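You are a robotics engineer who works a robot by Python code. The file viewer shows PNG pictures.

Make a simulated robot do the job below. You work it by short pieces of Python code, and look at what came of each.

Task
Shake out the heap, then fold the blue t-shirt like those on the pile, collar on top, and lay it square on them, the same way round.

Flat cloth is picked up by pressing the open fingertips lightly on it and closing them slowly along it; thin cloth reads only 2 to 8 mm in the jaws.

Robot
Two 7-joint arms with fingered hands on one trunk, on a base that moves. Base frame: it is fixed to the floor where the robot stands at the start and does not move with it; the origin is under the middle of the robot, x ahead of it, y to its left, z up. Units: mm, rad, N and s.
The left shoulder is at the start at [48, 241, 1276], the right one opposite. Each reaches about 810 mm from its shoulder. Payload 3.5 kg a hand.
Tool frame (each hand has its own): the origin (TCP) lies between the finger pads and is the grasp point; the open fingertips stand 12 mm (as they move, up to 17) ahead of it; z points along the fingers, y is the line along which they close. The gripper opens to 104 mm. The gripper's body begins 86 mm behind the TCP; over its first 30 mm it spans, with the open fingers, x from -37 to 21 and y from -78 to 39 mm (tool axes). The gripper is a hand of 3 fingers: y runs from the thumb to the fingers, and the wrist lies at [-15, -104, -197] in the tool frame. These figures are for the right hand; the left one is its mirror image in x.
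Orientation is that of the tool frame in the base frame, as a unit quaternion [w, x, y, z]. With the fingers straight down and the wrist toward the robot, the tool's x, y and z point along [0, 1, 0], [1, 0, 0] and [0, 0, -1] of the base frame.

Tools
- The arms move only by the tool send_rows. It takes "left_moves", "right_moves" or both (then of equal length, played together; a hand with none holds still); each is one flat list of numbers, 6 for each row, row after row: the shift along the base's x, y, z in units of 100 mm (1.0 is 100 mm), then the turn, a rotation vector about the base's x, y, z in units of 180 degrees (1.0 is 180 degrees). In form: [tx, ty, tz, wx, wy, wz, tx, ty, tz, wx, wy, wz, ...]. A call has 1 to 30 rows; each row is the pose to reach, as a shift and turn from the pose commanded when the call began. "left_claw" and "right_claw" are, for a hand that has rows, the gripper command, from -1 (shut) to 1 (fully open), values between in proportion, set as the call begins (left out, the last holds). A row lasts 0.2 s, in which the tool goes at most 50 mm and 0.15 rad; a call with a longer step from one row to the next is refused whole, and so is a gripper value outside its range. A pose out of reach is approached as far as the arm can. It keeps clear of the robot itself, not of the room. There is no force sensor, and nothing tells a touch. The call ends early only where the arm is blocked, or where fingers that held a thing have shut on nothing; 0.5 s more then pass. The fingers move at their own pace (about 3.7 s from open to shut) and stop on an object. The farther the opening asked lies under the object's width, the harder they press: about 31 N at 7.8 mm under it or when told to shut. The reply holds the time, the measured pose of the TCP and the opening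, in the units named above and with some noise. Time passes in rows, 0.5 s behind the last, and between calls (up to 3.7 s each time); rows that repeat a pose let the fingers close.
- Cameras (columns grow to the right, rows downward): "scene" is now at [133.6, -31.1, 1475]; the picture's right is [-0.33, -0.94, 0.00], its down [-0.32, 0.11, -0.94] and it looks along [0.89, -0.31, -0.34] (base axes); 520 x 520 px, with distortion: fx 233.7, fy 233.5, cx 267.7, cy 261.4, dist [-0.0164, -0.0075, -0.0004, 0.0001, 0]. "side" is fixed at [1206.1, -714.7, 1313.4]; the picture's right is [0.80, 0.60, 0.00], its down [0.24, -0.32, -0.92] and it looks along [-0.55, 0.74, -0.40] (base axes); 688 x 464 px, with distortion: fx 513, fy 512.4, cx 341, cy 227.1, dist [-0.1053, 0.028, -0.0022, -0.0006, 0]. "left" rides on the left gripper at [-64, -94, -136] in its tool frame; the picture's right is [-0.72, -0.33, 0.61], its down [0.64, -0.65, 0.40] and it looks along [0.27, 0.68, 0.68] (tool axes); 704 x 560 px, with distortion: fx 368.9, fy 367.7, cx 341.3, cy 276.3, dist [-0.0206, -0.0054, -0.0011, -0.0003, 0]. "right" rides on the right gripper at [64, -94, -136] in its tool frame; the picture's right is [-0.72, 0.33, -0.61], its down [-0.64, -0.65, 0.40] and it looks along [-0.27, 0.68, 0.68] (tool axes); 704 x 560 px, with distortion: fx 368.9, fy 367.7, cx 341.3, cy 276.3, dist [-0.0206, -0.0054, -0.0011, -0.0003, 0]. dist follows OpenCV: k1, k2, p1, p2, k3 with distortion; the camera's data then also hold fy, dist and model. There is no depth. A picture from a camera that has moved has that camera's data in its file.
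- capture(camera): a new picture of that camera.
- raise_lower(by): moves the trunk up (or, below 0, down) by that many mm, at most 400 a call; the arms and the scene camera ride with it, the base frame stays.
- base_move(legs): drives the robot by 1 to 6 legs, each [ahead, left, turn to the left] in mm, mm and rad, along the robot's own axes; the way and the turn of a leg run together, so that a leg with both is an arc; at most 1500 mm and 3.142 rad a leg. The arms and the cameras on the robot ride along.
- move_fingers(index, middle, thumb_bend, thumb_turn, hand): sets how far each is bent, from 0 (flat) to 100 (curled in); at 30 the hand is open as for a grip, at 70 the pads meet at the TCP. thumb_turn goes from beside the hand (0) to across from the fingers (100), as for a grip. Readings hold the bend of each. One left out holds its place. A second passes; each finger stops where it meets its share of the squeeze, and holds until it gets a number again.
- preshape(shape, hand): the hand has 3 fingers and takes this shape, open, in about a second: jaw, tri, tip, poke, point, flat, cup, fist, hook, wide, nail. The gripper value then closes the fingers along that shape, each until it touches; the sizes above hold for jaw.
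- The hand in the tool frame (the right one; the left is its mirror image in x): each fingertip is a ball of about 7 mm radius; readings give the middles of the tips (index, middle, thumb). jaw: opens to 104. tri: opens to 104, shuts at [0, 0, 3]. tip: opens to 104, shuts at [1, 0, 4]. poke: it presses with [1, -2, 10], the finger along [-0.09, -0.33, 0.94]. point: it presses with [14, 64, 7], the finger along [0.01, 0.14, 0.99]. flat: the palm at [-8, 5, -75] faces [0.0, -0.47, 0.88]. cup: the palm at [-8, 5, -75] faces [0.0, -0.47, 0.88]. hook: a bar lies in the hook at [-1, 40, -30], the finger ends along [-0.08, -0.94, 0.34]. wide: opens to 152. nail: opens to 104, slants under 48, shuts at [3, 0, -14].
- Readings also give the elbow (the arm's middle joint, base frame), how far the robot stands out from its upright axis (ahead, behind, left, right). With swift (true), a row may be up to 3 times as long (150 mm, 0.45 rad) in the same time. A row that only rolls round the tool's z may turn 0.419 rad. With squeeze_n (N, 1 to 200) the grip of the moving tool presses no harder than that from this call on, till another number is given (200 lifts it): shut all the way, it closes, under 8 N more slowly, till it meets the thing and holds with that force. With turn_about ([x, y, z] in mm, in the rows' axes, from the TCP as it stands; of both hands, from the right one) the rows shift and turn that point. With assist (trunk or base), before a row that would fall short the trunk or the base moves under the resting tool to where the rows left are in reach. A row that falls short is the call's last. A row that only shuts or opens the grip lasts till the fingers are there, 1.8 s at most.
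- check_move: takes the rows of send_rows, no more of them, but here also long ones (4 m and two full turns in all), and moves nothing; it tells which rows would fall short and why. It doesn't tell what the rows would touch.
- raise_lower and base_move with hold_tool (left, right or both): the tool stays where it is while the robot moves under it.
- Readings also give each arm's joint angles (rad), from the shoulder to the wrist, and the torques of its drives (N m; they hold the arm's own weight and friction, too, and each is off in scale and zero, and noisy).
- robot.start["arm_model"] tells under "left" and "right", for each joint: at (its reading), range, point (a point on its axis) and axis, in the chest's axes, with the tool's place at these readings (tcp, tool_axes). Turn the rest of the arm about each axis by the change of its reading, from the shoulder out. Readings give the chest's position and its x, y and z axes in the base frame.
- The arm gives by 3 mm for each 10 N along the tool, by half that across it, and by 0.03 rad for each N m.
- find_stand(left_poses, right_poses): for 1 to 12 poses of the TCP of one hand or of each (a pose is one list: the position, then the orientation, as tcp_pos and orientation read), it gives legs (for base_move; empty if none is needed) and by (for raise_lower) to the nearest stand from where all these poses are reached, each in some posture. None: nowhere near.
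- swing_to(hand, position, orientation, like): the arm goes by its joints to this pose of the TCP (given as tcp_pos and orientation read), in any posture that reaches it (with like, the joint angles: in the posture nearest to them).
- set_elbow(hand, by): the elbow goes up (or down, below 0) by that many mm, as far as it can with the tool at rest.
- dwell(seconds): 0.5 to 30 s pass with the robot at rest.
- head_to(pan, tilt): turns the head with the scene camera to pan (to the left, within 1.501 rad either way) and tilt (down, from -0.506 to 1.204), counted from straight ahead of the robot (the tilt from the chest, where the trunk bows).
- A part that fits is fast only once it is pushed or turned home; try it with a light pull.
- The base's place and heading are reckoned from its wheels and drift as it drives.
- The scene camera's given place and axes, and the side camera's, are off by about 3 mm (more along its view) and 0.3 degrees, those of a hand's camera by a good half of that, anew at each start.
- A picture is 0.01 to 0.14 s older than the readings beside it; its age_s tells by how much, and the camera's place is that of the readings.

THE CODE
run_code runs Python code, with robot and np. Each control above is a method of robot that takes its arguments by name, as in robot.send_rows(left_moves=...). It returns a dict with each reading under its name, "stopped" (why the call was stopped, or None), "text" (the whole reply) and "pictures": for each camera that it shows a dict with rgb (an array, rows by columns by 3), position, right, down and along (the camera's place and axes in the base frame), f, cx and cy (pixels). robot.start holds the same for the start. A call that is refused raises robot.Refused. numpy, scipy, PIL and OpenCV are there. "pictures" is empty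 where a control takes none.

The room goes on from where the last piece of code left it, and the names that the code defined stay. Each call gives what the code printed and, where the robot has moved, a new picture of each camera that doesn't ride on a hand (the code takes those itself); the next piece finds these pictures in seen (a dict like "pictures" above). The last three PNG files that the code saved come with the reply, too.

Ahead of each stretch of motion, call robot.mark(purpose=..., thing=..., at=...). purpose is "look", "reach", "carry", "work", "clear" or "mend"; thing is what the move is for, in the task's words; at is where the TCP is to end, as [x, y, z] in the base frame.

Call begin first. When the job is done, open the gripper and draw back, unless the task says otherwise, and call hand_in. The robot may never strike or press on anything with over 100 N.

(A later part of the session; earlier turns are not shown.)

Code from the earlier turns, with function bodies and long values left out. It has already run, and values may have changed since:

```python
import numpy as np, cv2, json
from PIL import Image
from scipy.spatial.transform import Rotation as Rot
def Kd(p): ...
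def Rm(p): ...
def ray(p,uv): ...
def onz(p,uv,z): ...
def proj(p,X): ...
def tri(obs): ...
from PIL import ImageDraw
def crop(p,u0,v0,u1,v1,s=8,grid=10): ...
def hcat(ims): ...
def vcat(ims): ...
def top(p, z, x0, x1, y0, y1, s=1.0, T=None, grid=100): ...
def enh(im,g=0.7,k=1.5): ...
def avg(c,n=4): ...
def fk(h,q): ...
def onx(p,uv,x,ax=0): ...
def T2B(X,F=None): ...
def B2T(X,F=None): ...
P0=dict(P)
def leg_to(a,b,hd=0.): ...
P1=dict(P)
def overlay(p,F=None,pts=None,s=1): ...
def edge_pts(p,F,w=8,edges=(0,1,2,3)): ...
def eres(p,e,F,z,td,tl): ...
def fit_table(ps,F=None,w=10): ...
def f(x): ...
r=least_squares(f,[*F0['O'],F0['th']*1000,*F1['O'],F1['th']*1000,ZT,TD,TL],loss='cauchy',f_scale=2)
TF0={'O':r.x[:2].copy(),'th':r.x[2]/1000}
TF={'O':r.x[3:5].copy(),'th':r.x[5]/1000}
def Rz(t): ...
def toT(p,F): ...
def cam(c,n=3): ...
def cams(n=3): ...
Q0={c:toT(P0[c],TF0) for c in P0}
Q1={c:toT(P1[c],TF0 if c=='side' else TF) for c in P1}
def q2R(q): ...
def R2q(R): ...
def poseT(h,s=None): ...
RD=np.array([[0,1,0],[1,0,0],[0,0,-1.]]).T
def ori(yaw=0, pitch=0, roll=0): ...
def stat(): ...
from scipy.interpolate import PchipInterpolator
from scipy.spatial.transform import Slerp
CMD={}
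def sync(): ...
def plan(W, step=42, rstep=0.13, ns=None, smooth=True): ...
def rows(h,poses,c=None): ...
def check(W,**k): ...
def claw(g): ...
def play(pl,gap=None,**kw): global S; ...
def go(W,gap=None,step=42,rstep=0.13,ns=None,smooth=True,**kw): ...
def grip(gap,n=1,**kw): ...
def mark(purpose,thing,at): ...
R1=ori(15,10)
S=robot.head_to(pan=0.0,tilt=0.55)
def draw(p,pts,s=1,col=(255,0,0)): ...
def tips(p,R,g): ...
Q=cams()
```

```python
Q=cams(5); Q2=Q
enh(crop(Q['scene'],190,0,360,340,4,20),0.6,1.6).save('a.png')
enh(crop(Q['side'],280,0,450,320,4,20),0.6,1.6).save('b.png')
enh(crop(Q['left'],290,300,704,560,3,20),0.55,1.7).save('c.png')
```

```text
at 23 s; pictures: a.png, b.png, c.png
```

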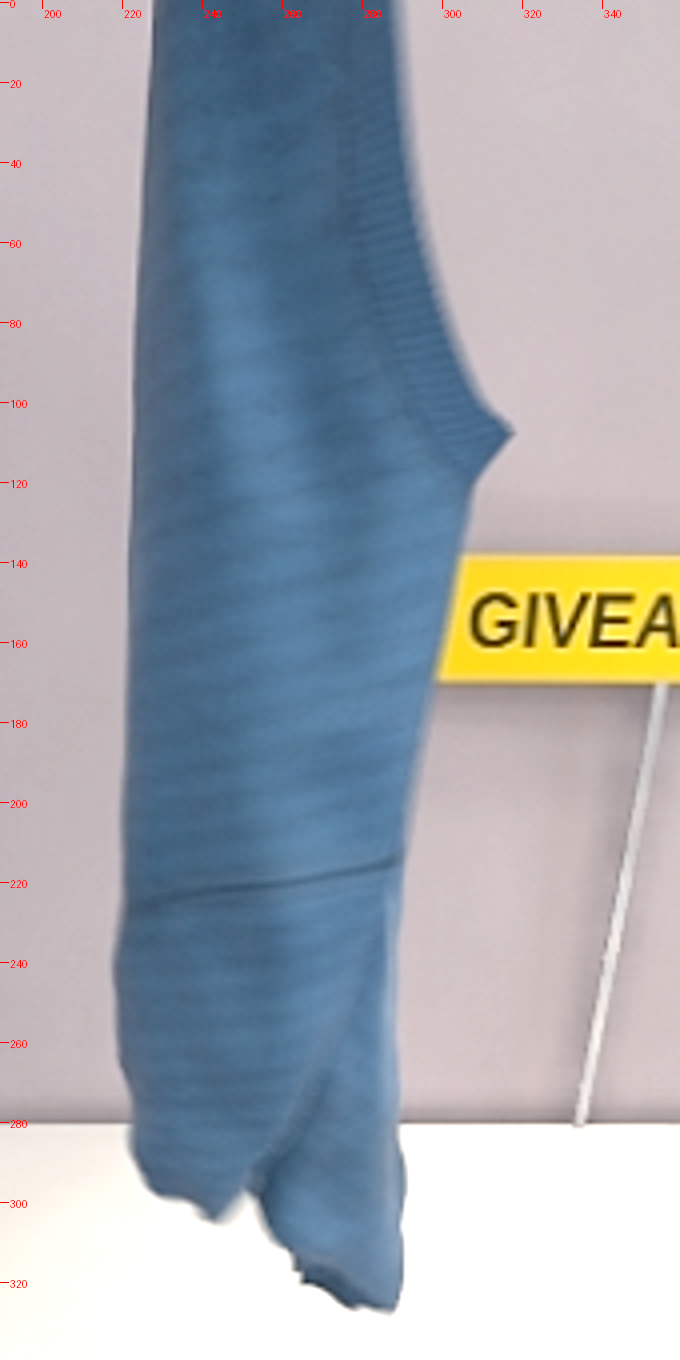

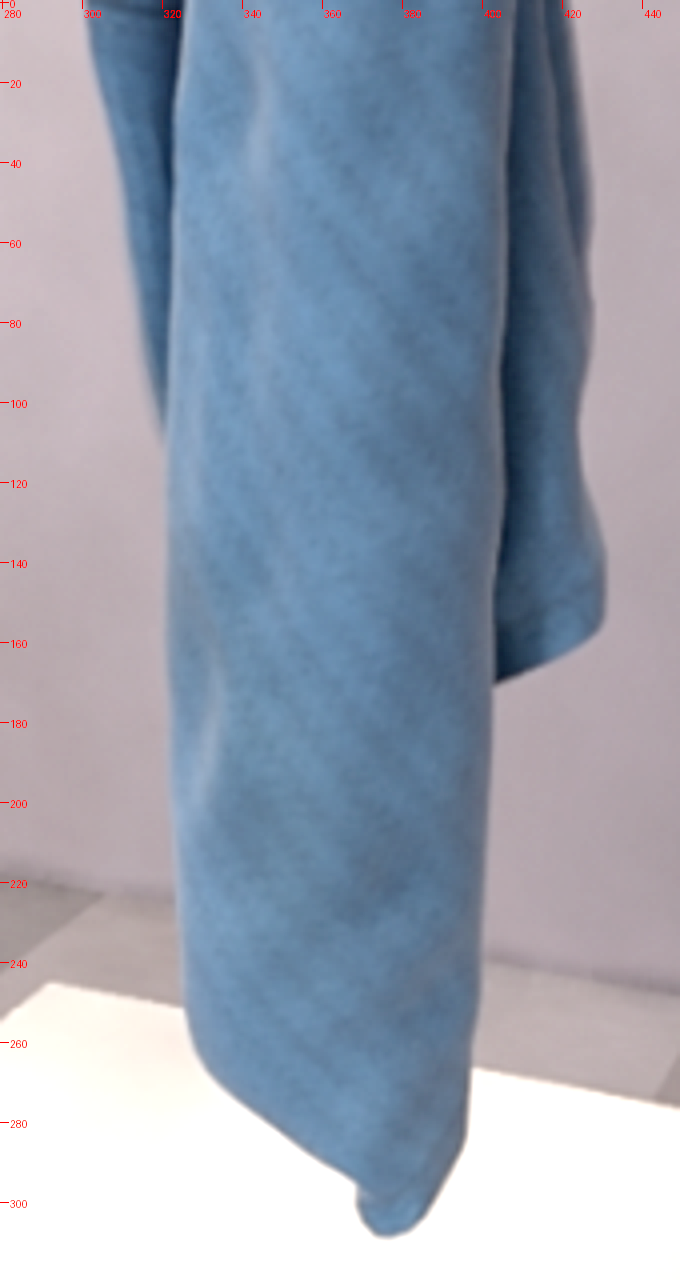

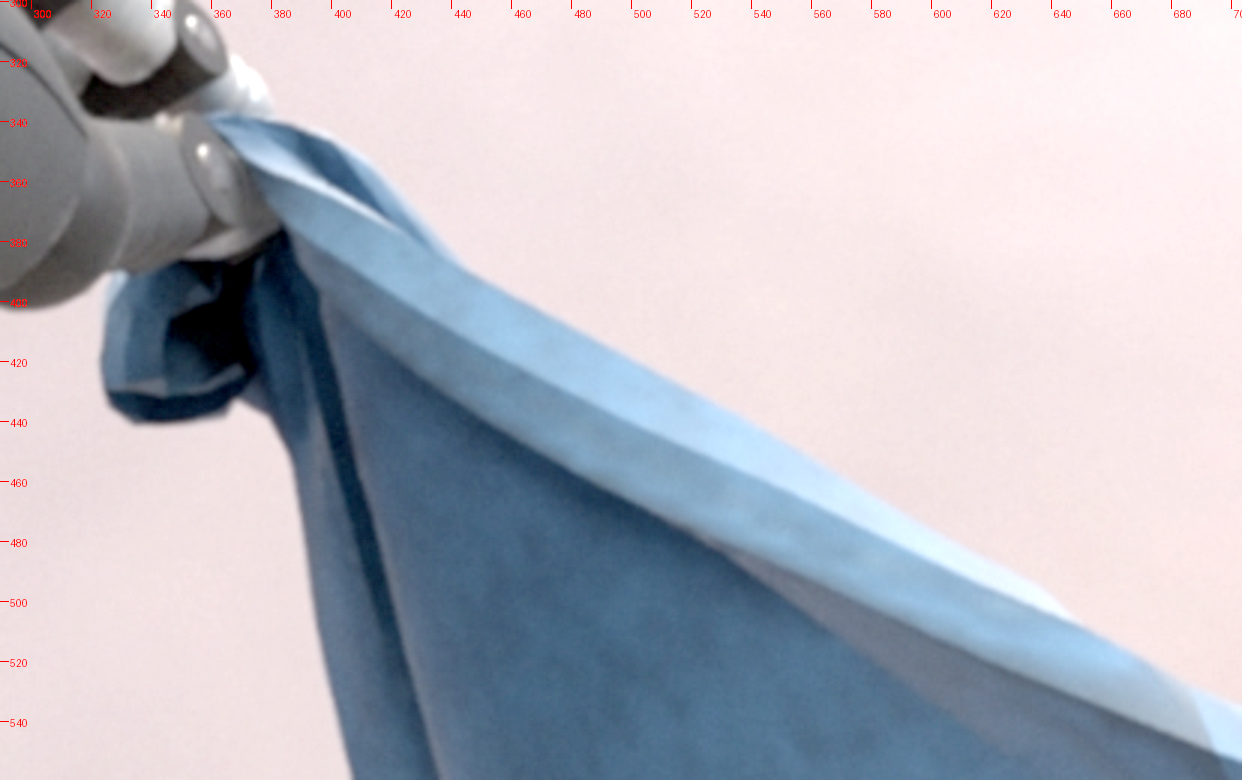

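```python
a=cam('scene',1); b=cam('side',1)
Q=cams(1); Q2=Q
hcat([enh(crop(a,190,0,360,340,3,20),0.6,1.6),enh(crop(Q['scene'],190,0,360,340,3,20),0.6,1.6)]).save('a.png')
hcat([enh(crop(b,280,0,450,320,3,20),0.6,1.6),enh(crop(Q['side'],280,0,450,320,3,20),0.6,1.6)]).save('b.png')
print(Q['scene']['position'],Q['side']['position'])
```

```text
[ -63.1 -404.9 1456.6] [ 562.8 -942.9 1313.4]
at 23 s; pictures: a.png, b.png
```

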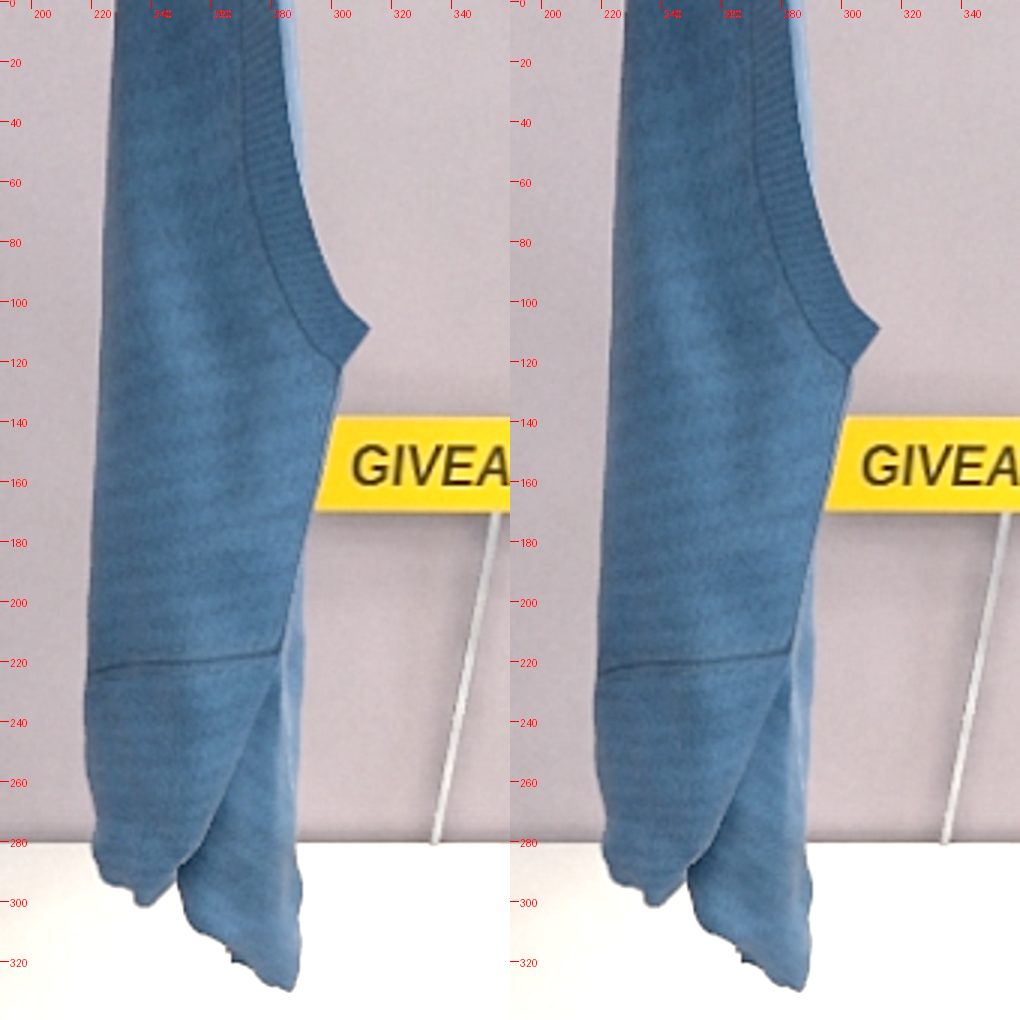

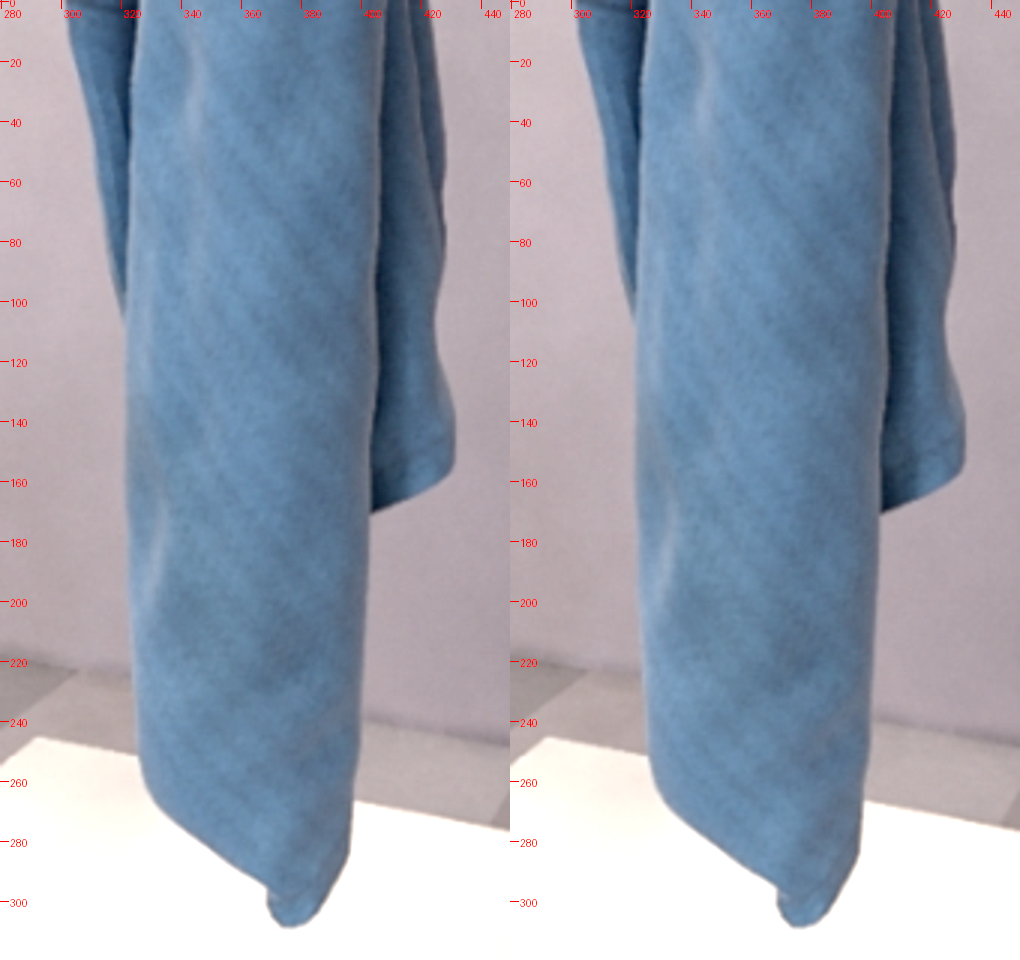

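```python
print('shoulder',tri([(Q['scene'],(282.5,217)),(Q['side'],(302,1))]))
def epi(p1,uv,p2,curve):
    # intersect ray with polyline seen in p2
    best=None; c=np.array(curve,float)
    for i in range(len(c)-1):
        for t in np.linspace(0,1,40):
            X,e=tri([(p1,uv),(p2,c[i]*(1-t)+c[i+1]*t)])
            if best is None or e[0]<best[1]: best=(X,e[0],c[i]*(1-t)+c[i+1]*t)
    return best
cv=[(298,-20),(302,0),(309,40),(315,75),(321,108)]
for uv in[(282.5,217),(276,235),(269,252),(260,272)]: print(uv,epi(Q['scene'],uv,Q['side'],cv))
print('low',tri([(Q['scene'],(286,329)),(Q['side'],(377,308))]))
for uv in [(312,109),(303,122),(282,20),(284,0),(220,224),(238,301)]: print(uv,[onx(Q['scene'],uv,a) for a in(230,260,290)])
cv=[(323,0),(322,100),(322,200),(326,260)]
for uv in[(289,215),(289,240),(287,270)]: print(uv,epi(Q['scene'],uv,Q['side'],cv))
crop(Q['side'],290,0,350,40,12).save('a.png')
```

```text
shoulder (array([ 283.2, -429.5, 1323.7]), [1.5347376339792422, 1.534737633979003])
(282.5, 217) (array([ 281.8, -429.1, 1325.9]), 0.005880860602762715, array([301.5,  -2.6]))
(276, 235) (array([ 282.4, -419.6, 1295. ]), 0.00287231903909949, array([306.8,  27.7]))
(269, 252) (array([ 281.8, -408.3, 1263.8]), 0.08925606456546298, array([311.8,  56.2]))
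(260, 272) (array([ 280.7, -392.5, 1223.6]), 0.04782559705633779, array([317.8,  90.2]))
low (array([ 379.5, -451.8,  978.1]), [6.6492779378683045, 6.649277937868351])
(312, 109) [array([ 230. , -452.8, 1466. ]), array([ 260. , -457.7, 1467. ]), array([ 290. , -462.6, 1467.9])]
(303, 122) [array([ 230. , -444.2, 1454. ]), array([ 260. , -448.2, 1453.7]), array([ 290. , -452.2, 1453.4])]
(282, 20) [array([ 230. , -419. , 1536.3]), array([ 260. , -420.5, 1544.5]), array([ 290. , -421.9, 1552.7])]
(284, 0) [array([ 230. , -420.5, 1550.2]), array([ 260. , -422. , 1559.7]), array([ 290. , -423.6, 1569.3])]
(220, 224) [array([ 230. , -342.1, 1335.8]), array([ 260. , -335.6, 1323.4]), array([ 290. , -329.2, 1311.1])]
(238, 301) [array([ 230. , -357.2, 1200.6]), array([ 260. , -352.3, 1174.3]), array([ 290. , -347.4, 1148.1])]
(289, 215) (array([ 313.4, -442.1, 1317.7]), 0.22909789451263501, array([322.9,   5.1]))
(289, 240) (array([ 313.6, -444.5, 1270.2]), 0.2555744707658465, array([322.5,  53.8]))
(287, 270) (array([ 311.3, -443.3, 1207.7]), 0.20862964064511852, array([322. , 112.8]))
at 23 s; pictures: a.png
```

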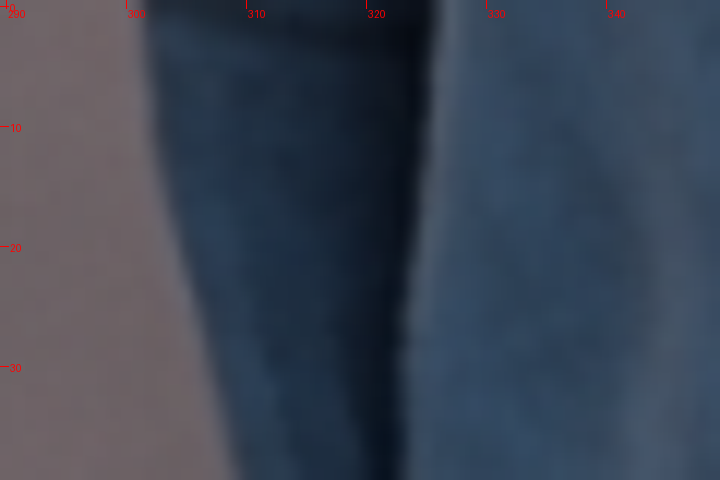

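```python
R2=ori(0,0,90)
W={'right':[((265,-590,1270),ori(0,0,60)),((281,-490,1335),R2)]}
r=check({'right':W['right']+[((281,-410,1335),R2)]})
if 'every row is in reach' in r['text']:
    mark('reach','the t-shirt\'s other shoulder',(281,-410,1335))
    go(W,gap={'right':32})
    stat(); Q=cams(1)
    draw(Q['right'],[(283,-429,1324)]+tips(np.array([281,-410,1335]),R2,32),2).save('a.png')
    crop(Q['scene'],410,270,520,440,7).save('b.png')
```

```text
16 rows: every row is in reach
right fingertips at the last pose, as now bent (base frame): [[868.0, -229.0, 1341.0], [869.0, -228.0, 1324.0], [754.0, -256.0, 1335.0]]
t 25.9 stopped None base [-195.1 -401.5] -0.4 chest [-171.2 -404.4 1278.6] pitch 0.075 -0.077
left [ 331.1 -380.4 1729.6] z [0.81, -0.56, -0.17] y [0.14, -0.1, 0.98] gap 0.0 q [2.04, 0.18, -0.59, 1.25, 0.69, -0.81, 0.49] tq [13.18, 2.17, 4.06, 0.25, -0.03, 1.09, 0.17] elb [ 118.9 -127.  1412. ]
right [ 281.6 -490.8 1335.2] z [-0.0, 1.0, -0.0] y [1.0, 0.0, -0.0] gap 31.0 q [0.77, 0.26, -0.02, 2.11, 1.15, -1.25, 1.37] tq [10.14, 1.08, 2.14, 2.17, 0.26, 0.91, -0.03] elb [  56.3 -721.8 1071. ]
at 26 s; pictures: scene, side, a.png, b.png
```

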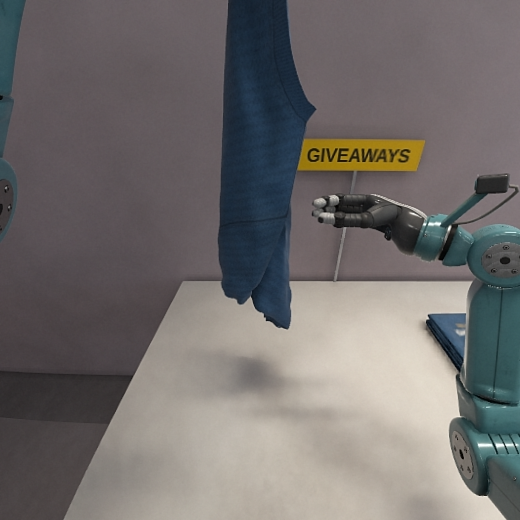

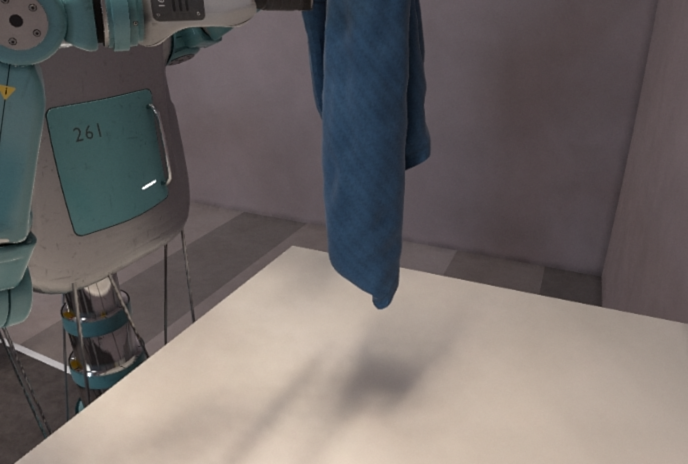

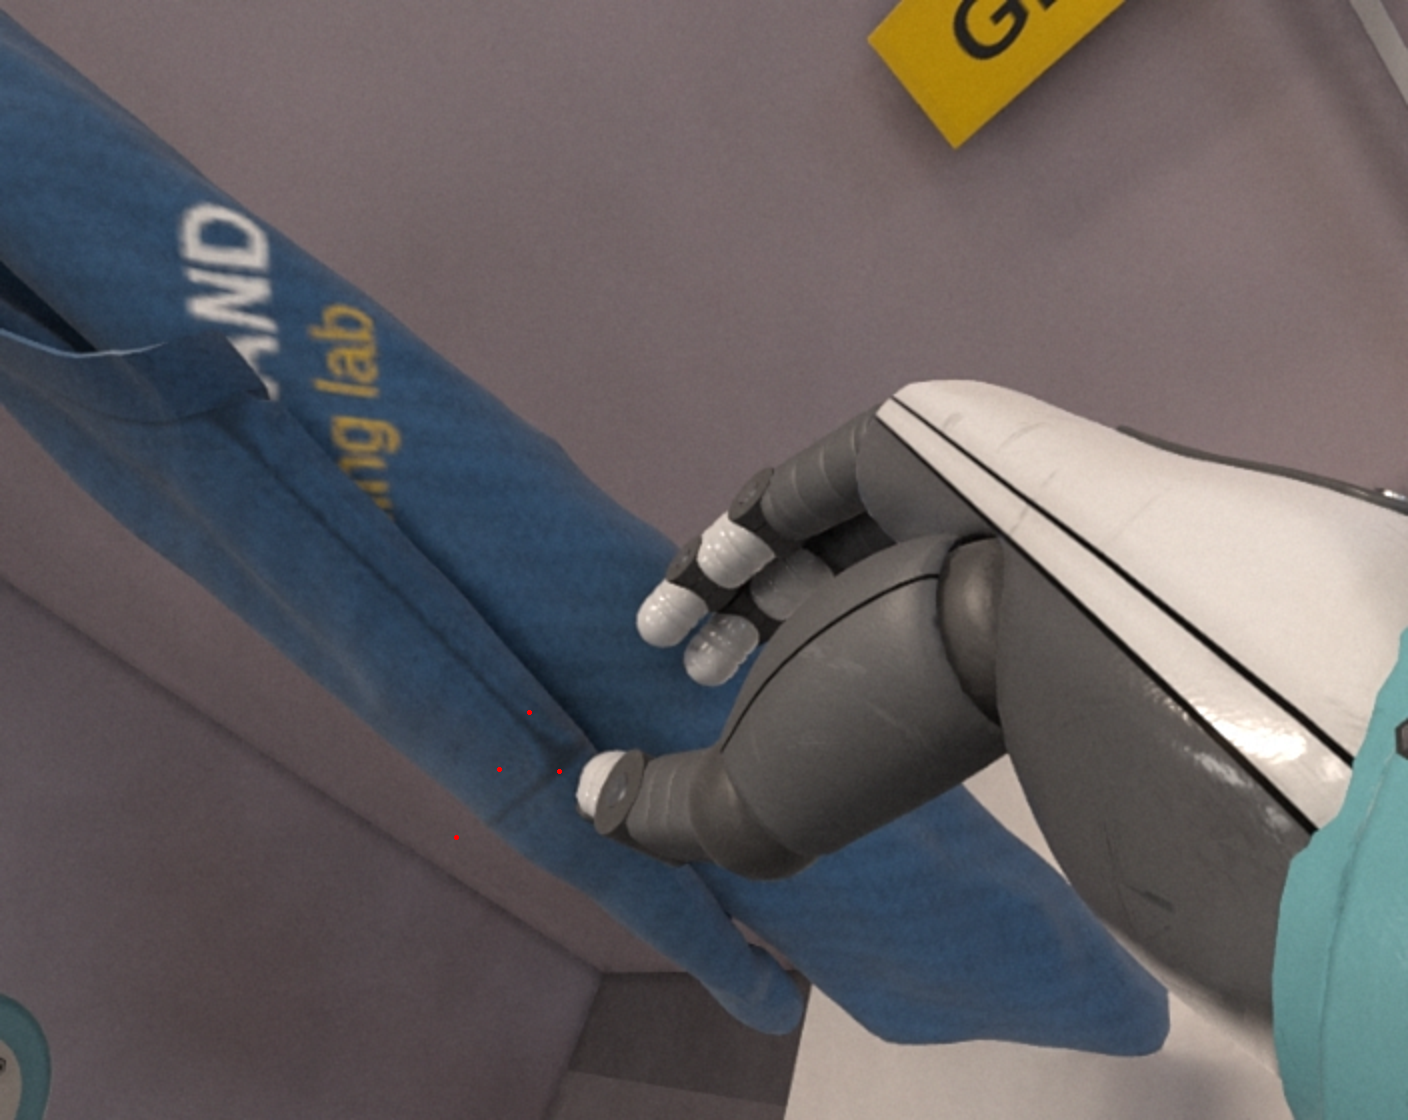

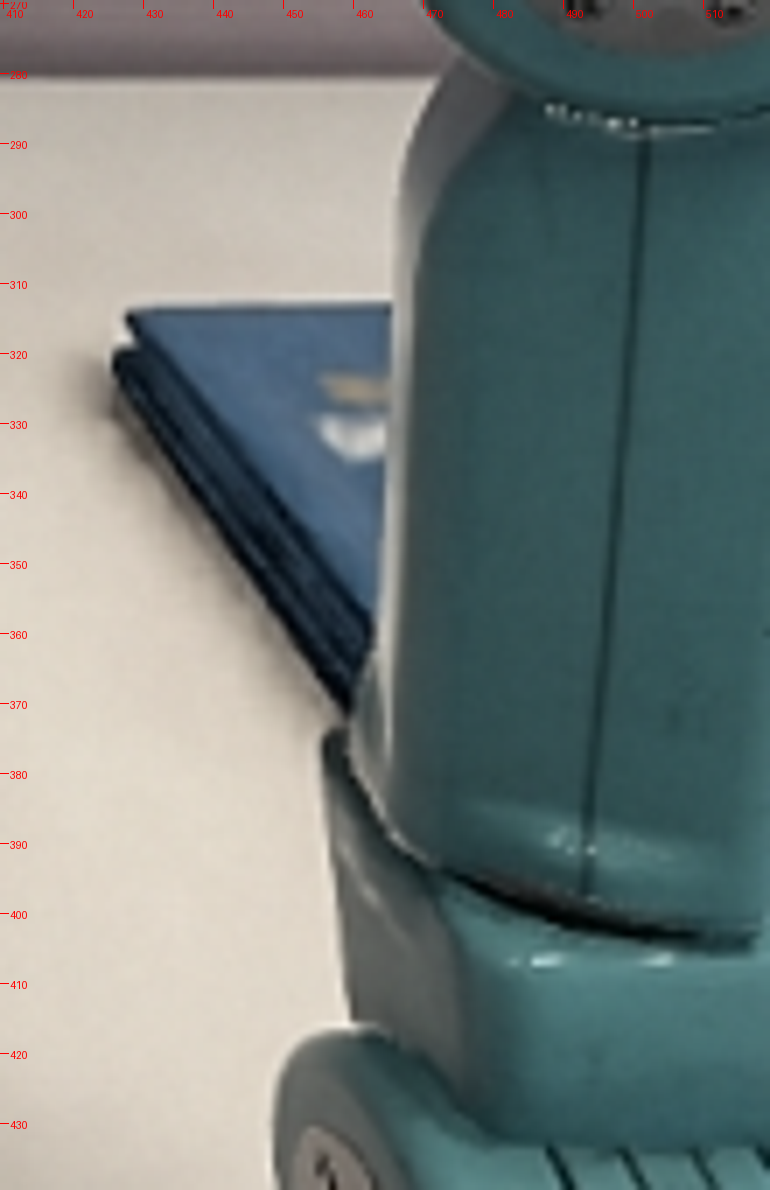

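```python
Q=cams(1); Q3=Q
hcat([enh(crop(Q['scene'],260,90,330,240,5),0.6,1.6),enh(crop(Q['right'],220,320,330,430,7),0.6,1.6)]).save('a.png')
print(tri([(Q['scene'],(285,217)),(Q['right'],(275,382))]))
print(tri([(Q['scene'],(305,122)),(Q['right'],(108,206))]))
```

```text
(array([ 280.9, -432.7, 1327.6]), [1.1393852117212888, 1.1393852117212406])
(array([ 291.8, -454.9, 1453.1]), [0.5523332615106694, 0.5523332615100737])
at 26 s; pictures: a.png
```

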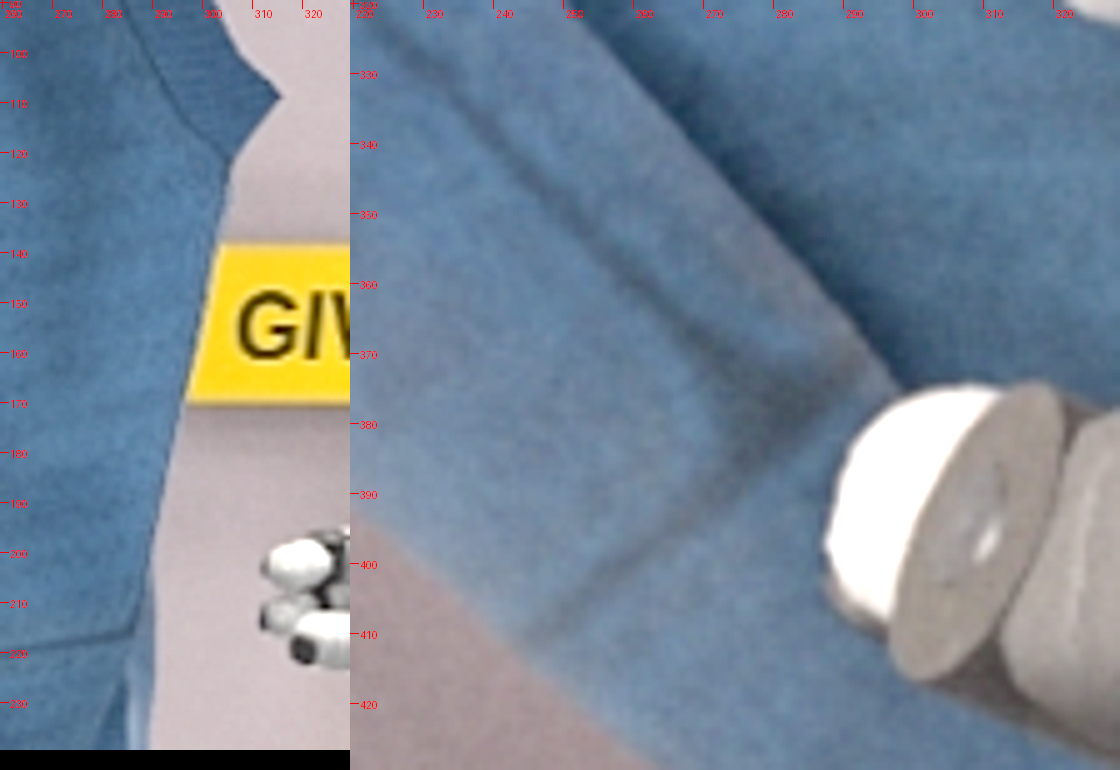

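```python
go({'right':[((279,-412,1335),R2)]},gap={'right':42},step=20)
Qa=cam('right',1)
grip({'right':0})
stat(); Q=cams(1)
hcat([Image.fromarray(Qa['rgb']),Image.fromarray(Q['right']['rgb'])]).save('a.png')
```

```text
t 29.7 stopped None base [-195.1 -401.5] -0.4 chest [-170.7 -404.4 1277.6] pitch 0.076 -0.077
left [ 331.3 -380.5 1729.5] z [0.81, -0.56, -0.17] y [0.14, -0.1, 0.98] gap 0.0 q [2.04, 0.18, -0.59, 1.25, 0.7, -0.81, 0.48] tq [13.38, 1.96, 4.08, 0.05, -0.07, 1.04, 0.14] elb [ 118.9 -127.  1412. ]
right [ 280.1 -412.9 1334.8] z [-0.0, 1.0, -0.0] y [1.0, 0.0, -0.0] gap 0.0 q [0.83, 0.22, -0.28, 2.13, 0.93, -1.11, 1.55] tq [10.7, 0.24, 2.69, 2.54, 0.12, 0.8, 0.02] elb [  70.3 -705.5 1079. ]
at 30 s; pictures: scene, side, a.png
```

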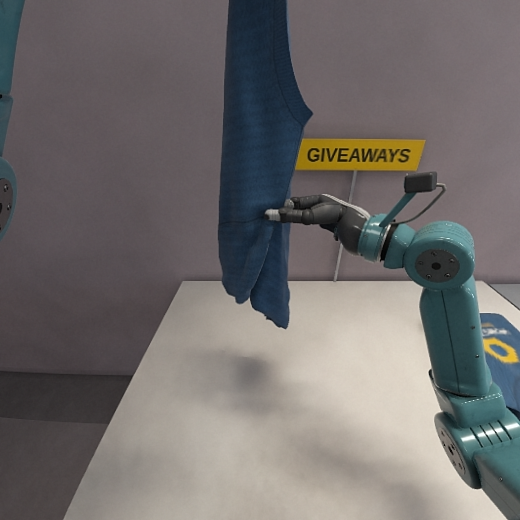

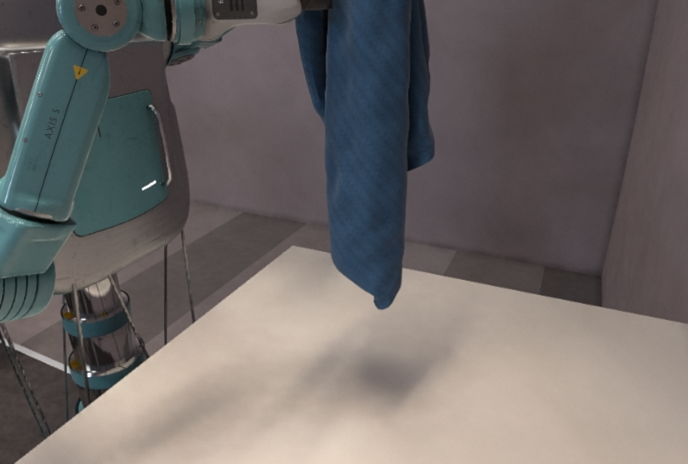

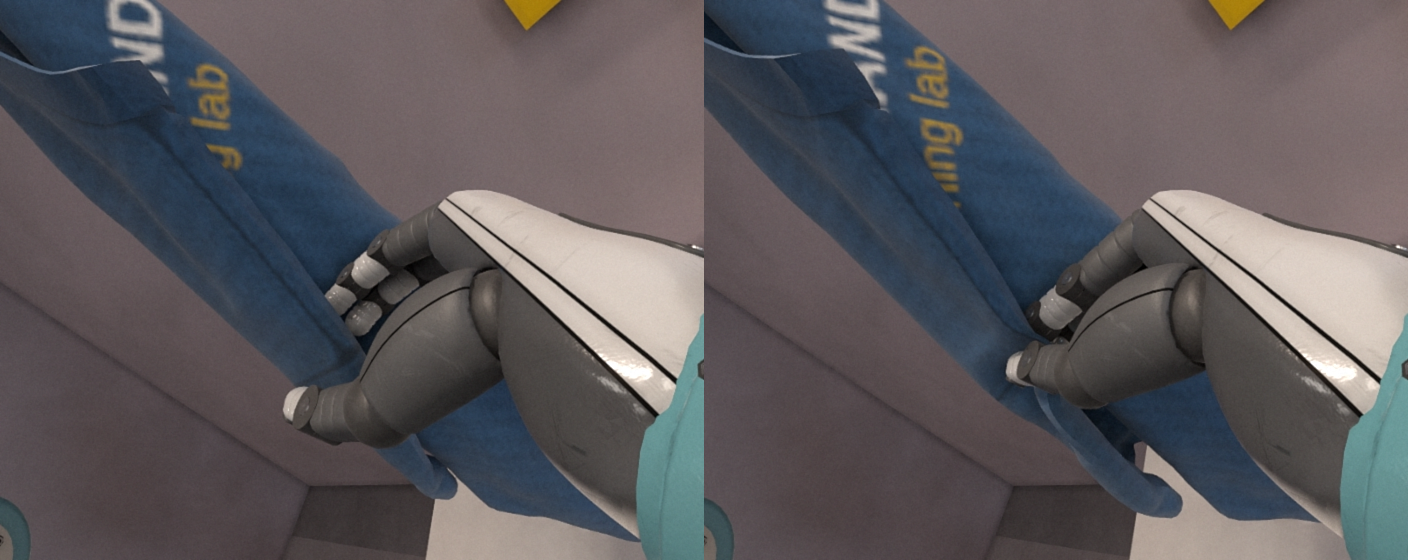

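```python
def slerp(A,B,t): return Slerp([0,1],Rot.from_matrix(np.array([A,B])))(t).as_matrix()
pl0,Rl0=CMD['left'];pr0,Rr0=CMD['right']
m0=(pl0+pr0)/2; d0=(pl0-pr0); L0=np.linalg.norm(d0); d0/=L0; m1=np.array([330,-400,1500.]); d1=np.array([0,1.,0])
ang=np.arccos(d0@d1); Wl=[];Wr=[]
Rl1=ori(-15,55,-20);Rr1=ori(5,50,25)
for t in(.25,.5,.75,1):
    d=(np.sin((1-t)*ang)*d0+np.sin(t*ang)*d1)/np.sin(ang); m=m0+(m1-m0)*t; L=L0+(390-L0)*min(1,2*t)
    Wl.append((m+d*L/2,slerp(Rl0,Rl1,t)));Wr.append((m-d*L/2,slerp(Rr0,Rr1,t)))
r=check({'left':Wl,'right':Wr})
if 'falls short' not in r['text'] and 'in reach' in r['text']:
    mark('work','shake out the t-shirt',Wr[-1][0])
    go({'left':Wl,'right':Wr},step=35)
    stat(); Q=cams(1)
    hcat([Image.fromarray(Q['left']['rgb']),Image.fromarray(Q['right']['rgb'])]).save('a.png')
    enh(crop(Q['scene'],60,20,480,400,3,20),0.6,1.6).save('b.png')
```

```text
12 rows: every row is in reach
left fingertips at the last pose, as now bent (base frame): [[821.0, -40.0, 1502.0], [820.0, -25.0, 1496.0], [813.0, -37.0, 1491.0]]
right fingertips at the last pose, as now bent (base frame): [[902.0, -407.0, 1501.0], [909.0, -423.0, 1494.0], [897.0, -414.0, 1491.0]]
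t 34.0 stopped None base [-195.1 -401.5] -0.4 chest [-170.8 -404.6 1277.8] pitch 0.075 -0.077
left [ 330.9 -205.2 1499.6] z [0.74, -0.39, -0.54] y [0.63, 0.12, 0.77] gap 0.0 q [1.57, 0.69, -0.45, 1.97, 0.75, -1.39, 0.92] tq [12.36, 1.79, 4.43, -0.77, -0.28, 0.81, 0.13] elb [  93.    17.2 1282. ]
right [ 331.  -596.4 1499.6] z [0.74, 0.33, -0.59] y [0.67, -0.27, 0.69] gap 0.0 q [1.66, 0.59, -0.52, 1.95, 0.63, -1.6, 1.07] tq [10.65, 0.69, 4.43, -0.12, -0.66, 0.88, 0.12] elb [ 104.8 -802.5 1303. ]
at 35 s; pictures: scene, side, a.png, b.png
```

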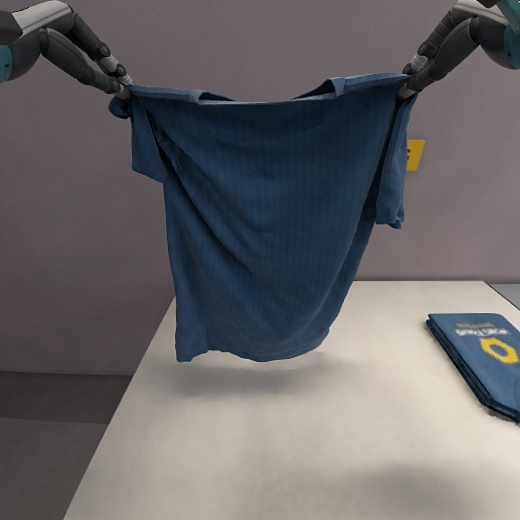

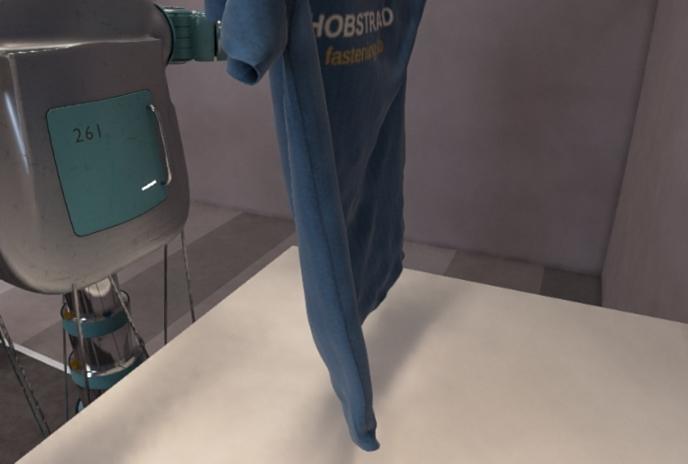

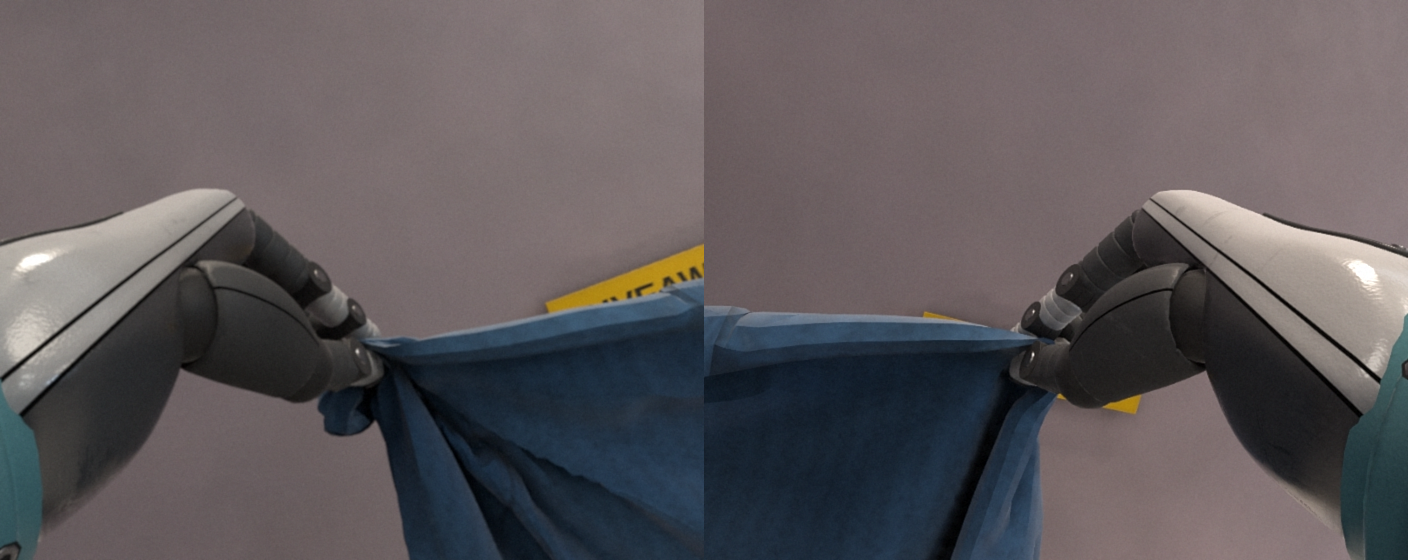

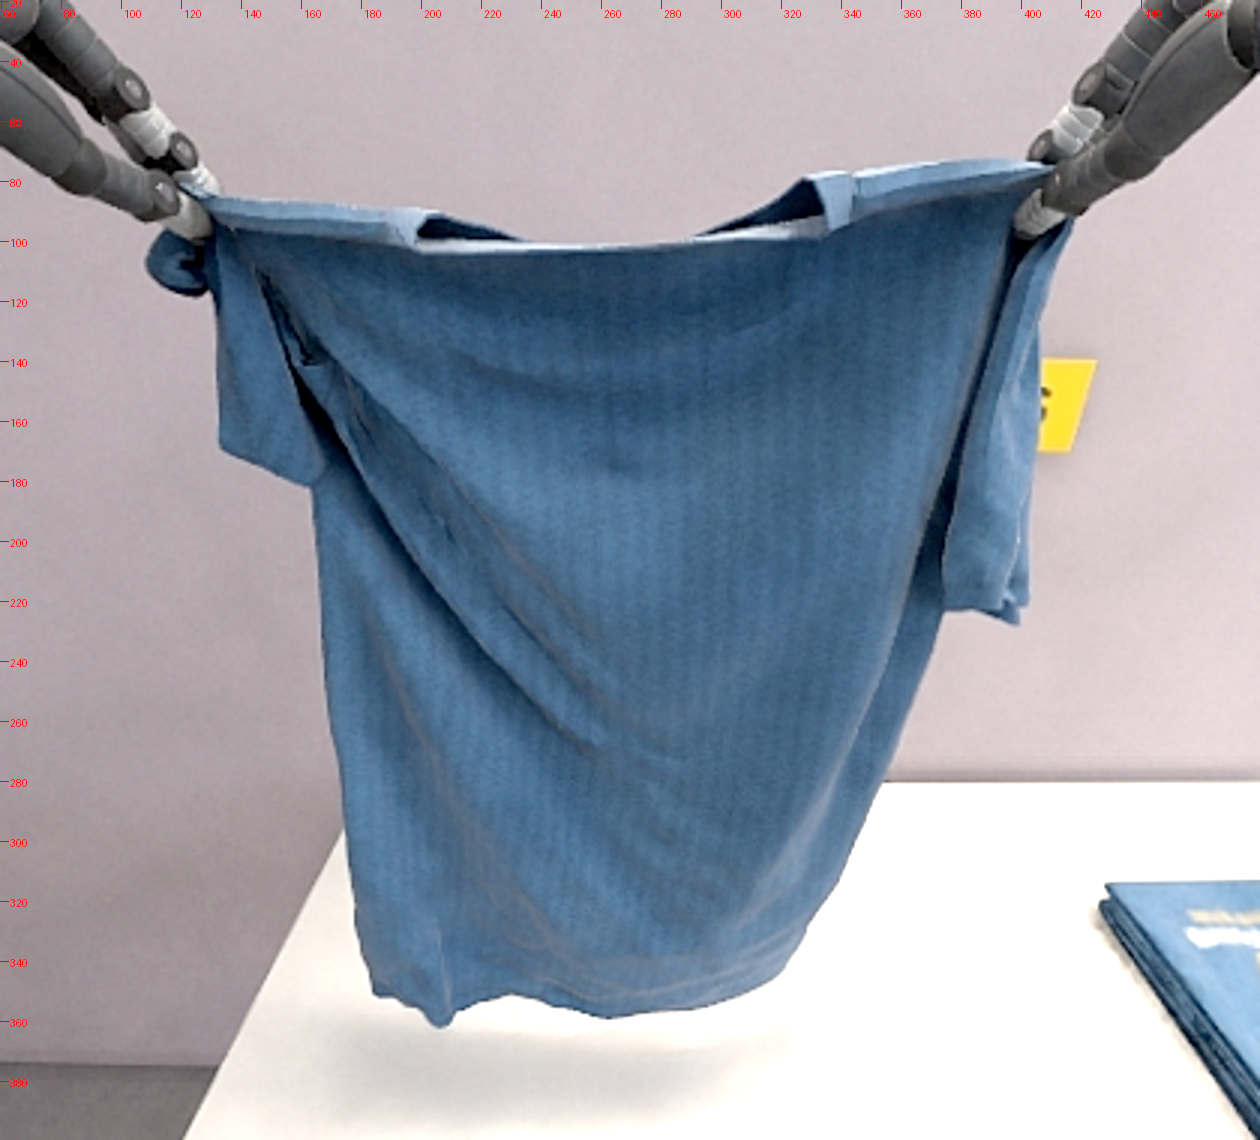

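```python
Qs=cams(2)
def pair_arc(pl1,Rl1,pr1,Rr1,n=4,Lmax=None):
    pl0,Rl0=CMD['left'];pr0,Rr0=CMD['right']; pl1=np.array(pl1,float);pr1=np.array(pr1,float)
    m0=(pl0+pr0)/2;m1=(pl1+pr1)/2; d0=pl0-pr0;d1=pl1-pr1;L0=np.linalg.norm(d0);L1=np.linalg.norm(d1);d0=d0/L0;d1=d1/L1
    ang=max(np.arccos(np.clip(d0@d1,-1,1)),1e-4); Wl=[];Wr=[]
    for t in np.arange(1,n+1)/n:
        d=(np.sin((1-t)*ang)*d0+np.sin(t*ang)*d1)/np.sin(ang); m=m0+(m1-m0)*t; L=L0+(L1-L0)*t
        Wl.append((m+d*L/2,slerp(Rl0,Rl1,t)));Wr.append((m-d*L/2,slerp(Rr0,Rr1,t)))
    return {'left':Wl,'right':Wr}
RL=ori(0,10,-85)
W=pair_arc((300,-365,1335),RL,(330,-420,1715),ori(5,70,-5))
r=check(W)
if 'every row is in reach' in r['text']:
    mark('mend','free the sleeve caught in the left pinch',(290,-290,1330))
    go(W,step=38)
    grip({'left':45})
    go({'left':[((290,-285,1330),ori(0,0,-90))]},step=30)
    stat()
```

```text
12 rows: every row is in reach
left fingertips at the last pose, as now bent (base frame): [[827.0, -200.0, 1341.0], [824.0, -198.0, 1324.0], [814.0, -204.0, 1334.0]]
right fingertips at the last pose, as now bent (base frame): [[864.0, -237.0, 1714.0], [870.0, -253.0, 1717.0], [863.0, -246.0, 1706.0]]
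t 41.7 stopped None base [-195.1 -401.4] -0.4 chest [-171.  -404.6 1278.1] pitch 0.075 -0.077
left [ 290.7 -285.5 1330.1] z [-0.0, -1.0, 0.0] y [1.0, -0.0, 0.0] gap 46.0 q [0.75, 0.51, -0.07, 2.07, 1.34, -1.04, 1.36] tq [11.39, 4.12, 3.44, 1.6, 0.5, 0.86, -0.03] elb [  37.8  -18.5 1088. ]
right [ 331.  -421.3 1714.2] z [0.94, 0.05, -0.35] y [0.34, 0.11, 0.93] gap 0.0 q [2.28, 0.02, -0.85, 1.12, 0.36, -1.26, 0.68] tq [11.27, 2.03, 3.57, -0.48, -0.73, 0.75, 0.13] elb [  80.7 -632.  1470. ]
at 42 s; pictures: scene, side
```

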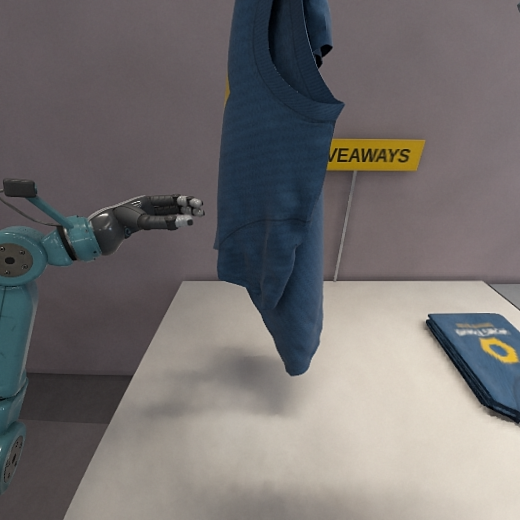

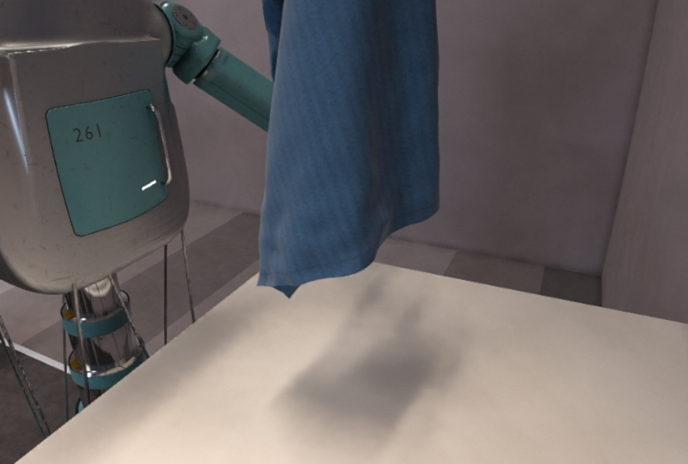

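```python
prev=None
for i in range(8):
    p=cam('scene',1)
    if prev is not None:
        d=(np.abs(p['rgb'].astype(int)-prev['rgb']).max(2)>30).sum(); print(d)
        if d<15: break
    prev=p
Q=cams(1); Q4=Q
enh(crop(Q['scene'],160,0,380,390,3,20),0.6,1.6).save('a.png')
enh(Image.fromarray(Q['left']['rgb']).resize((1408,1120),Image.BICUBIC),0.6,1.5).save('b.png')
Image.fromarray(Q['side']['rgb']).save('c.png')
```

```text
157
48
41
73
0
at 46 s; pictures: a.png, b.png, c.png
```

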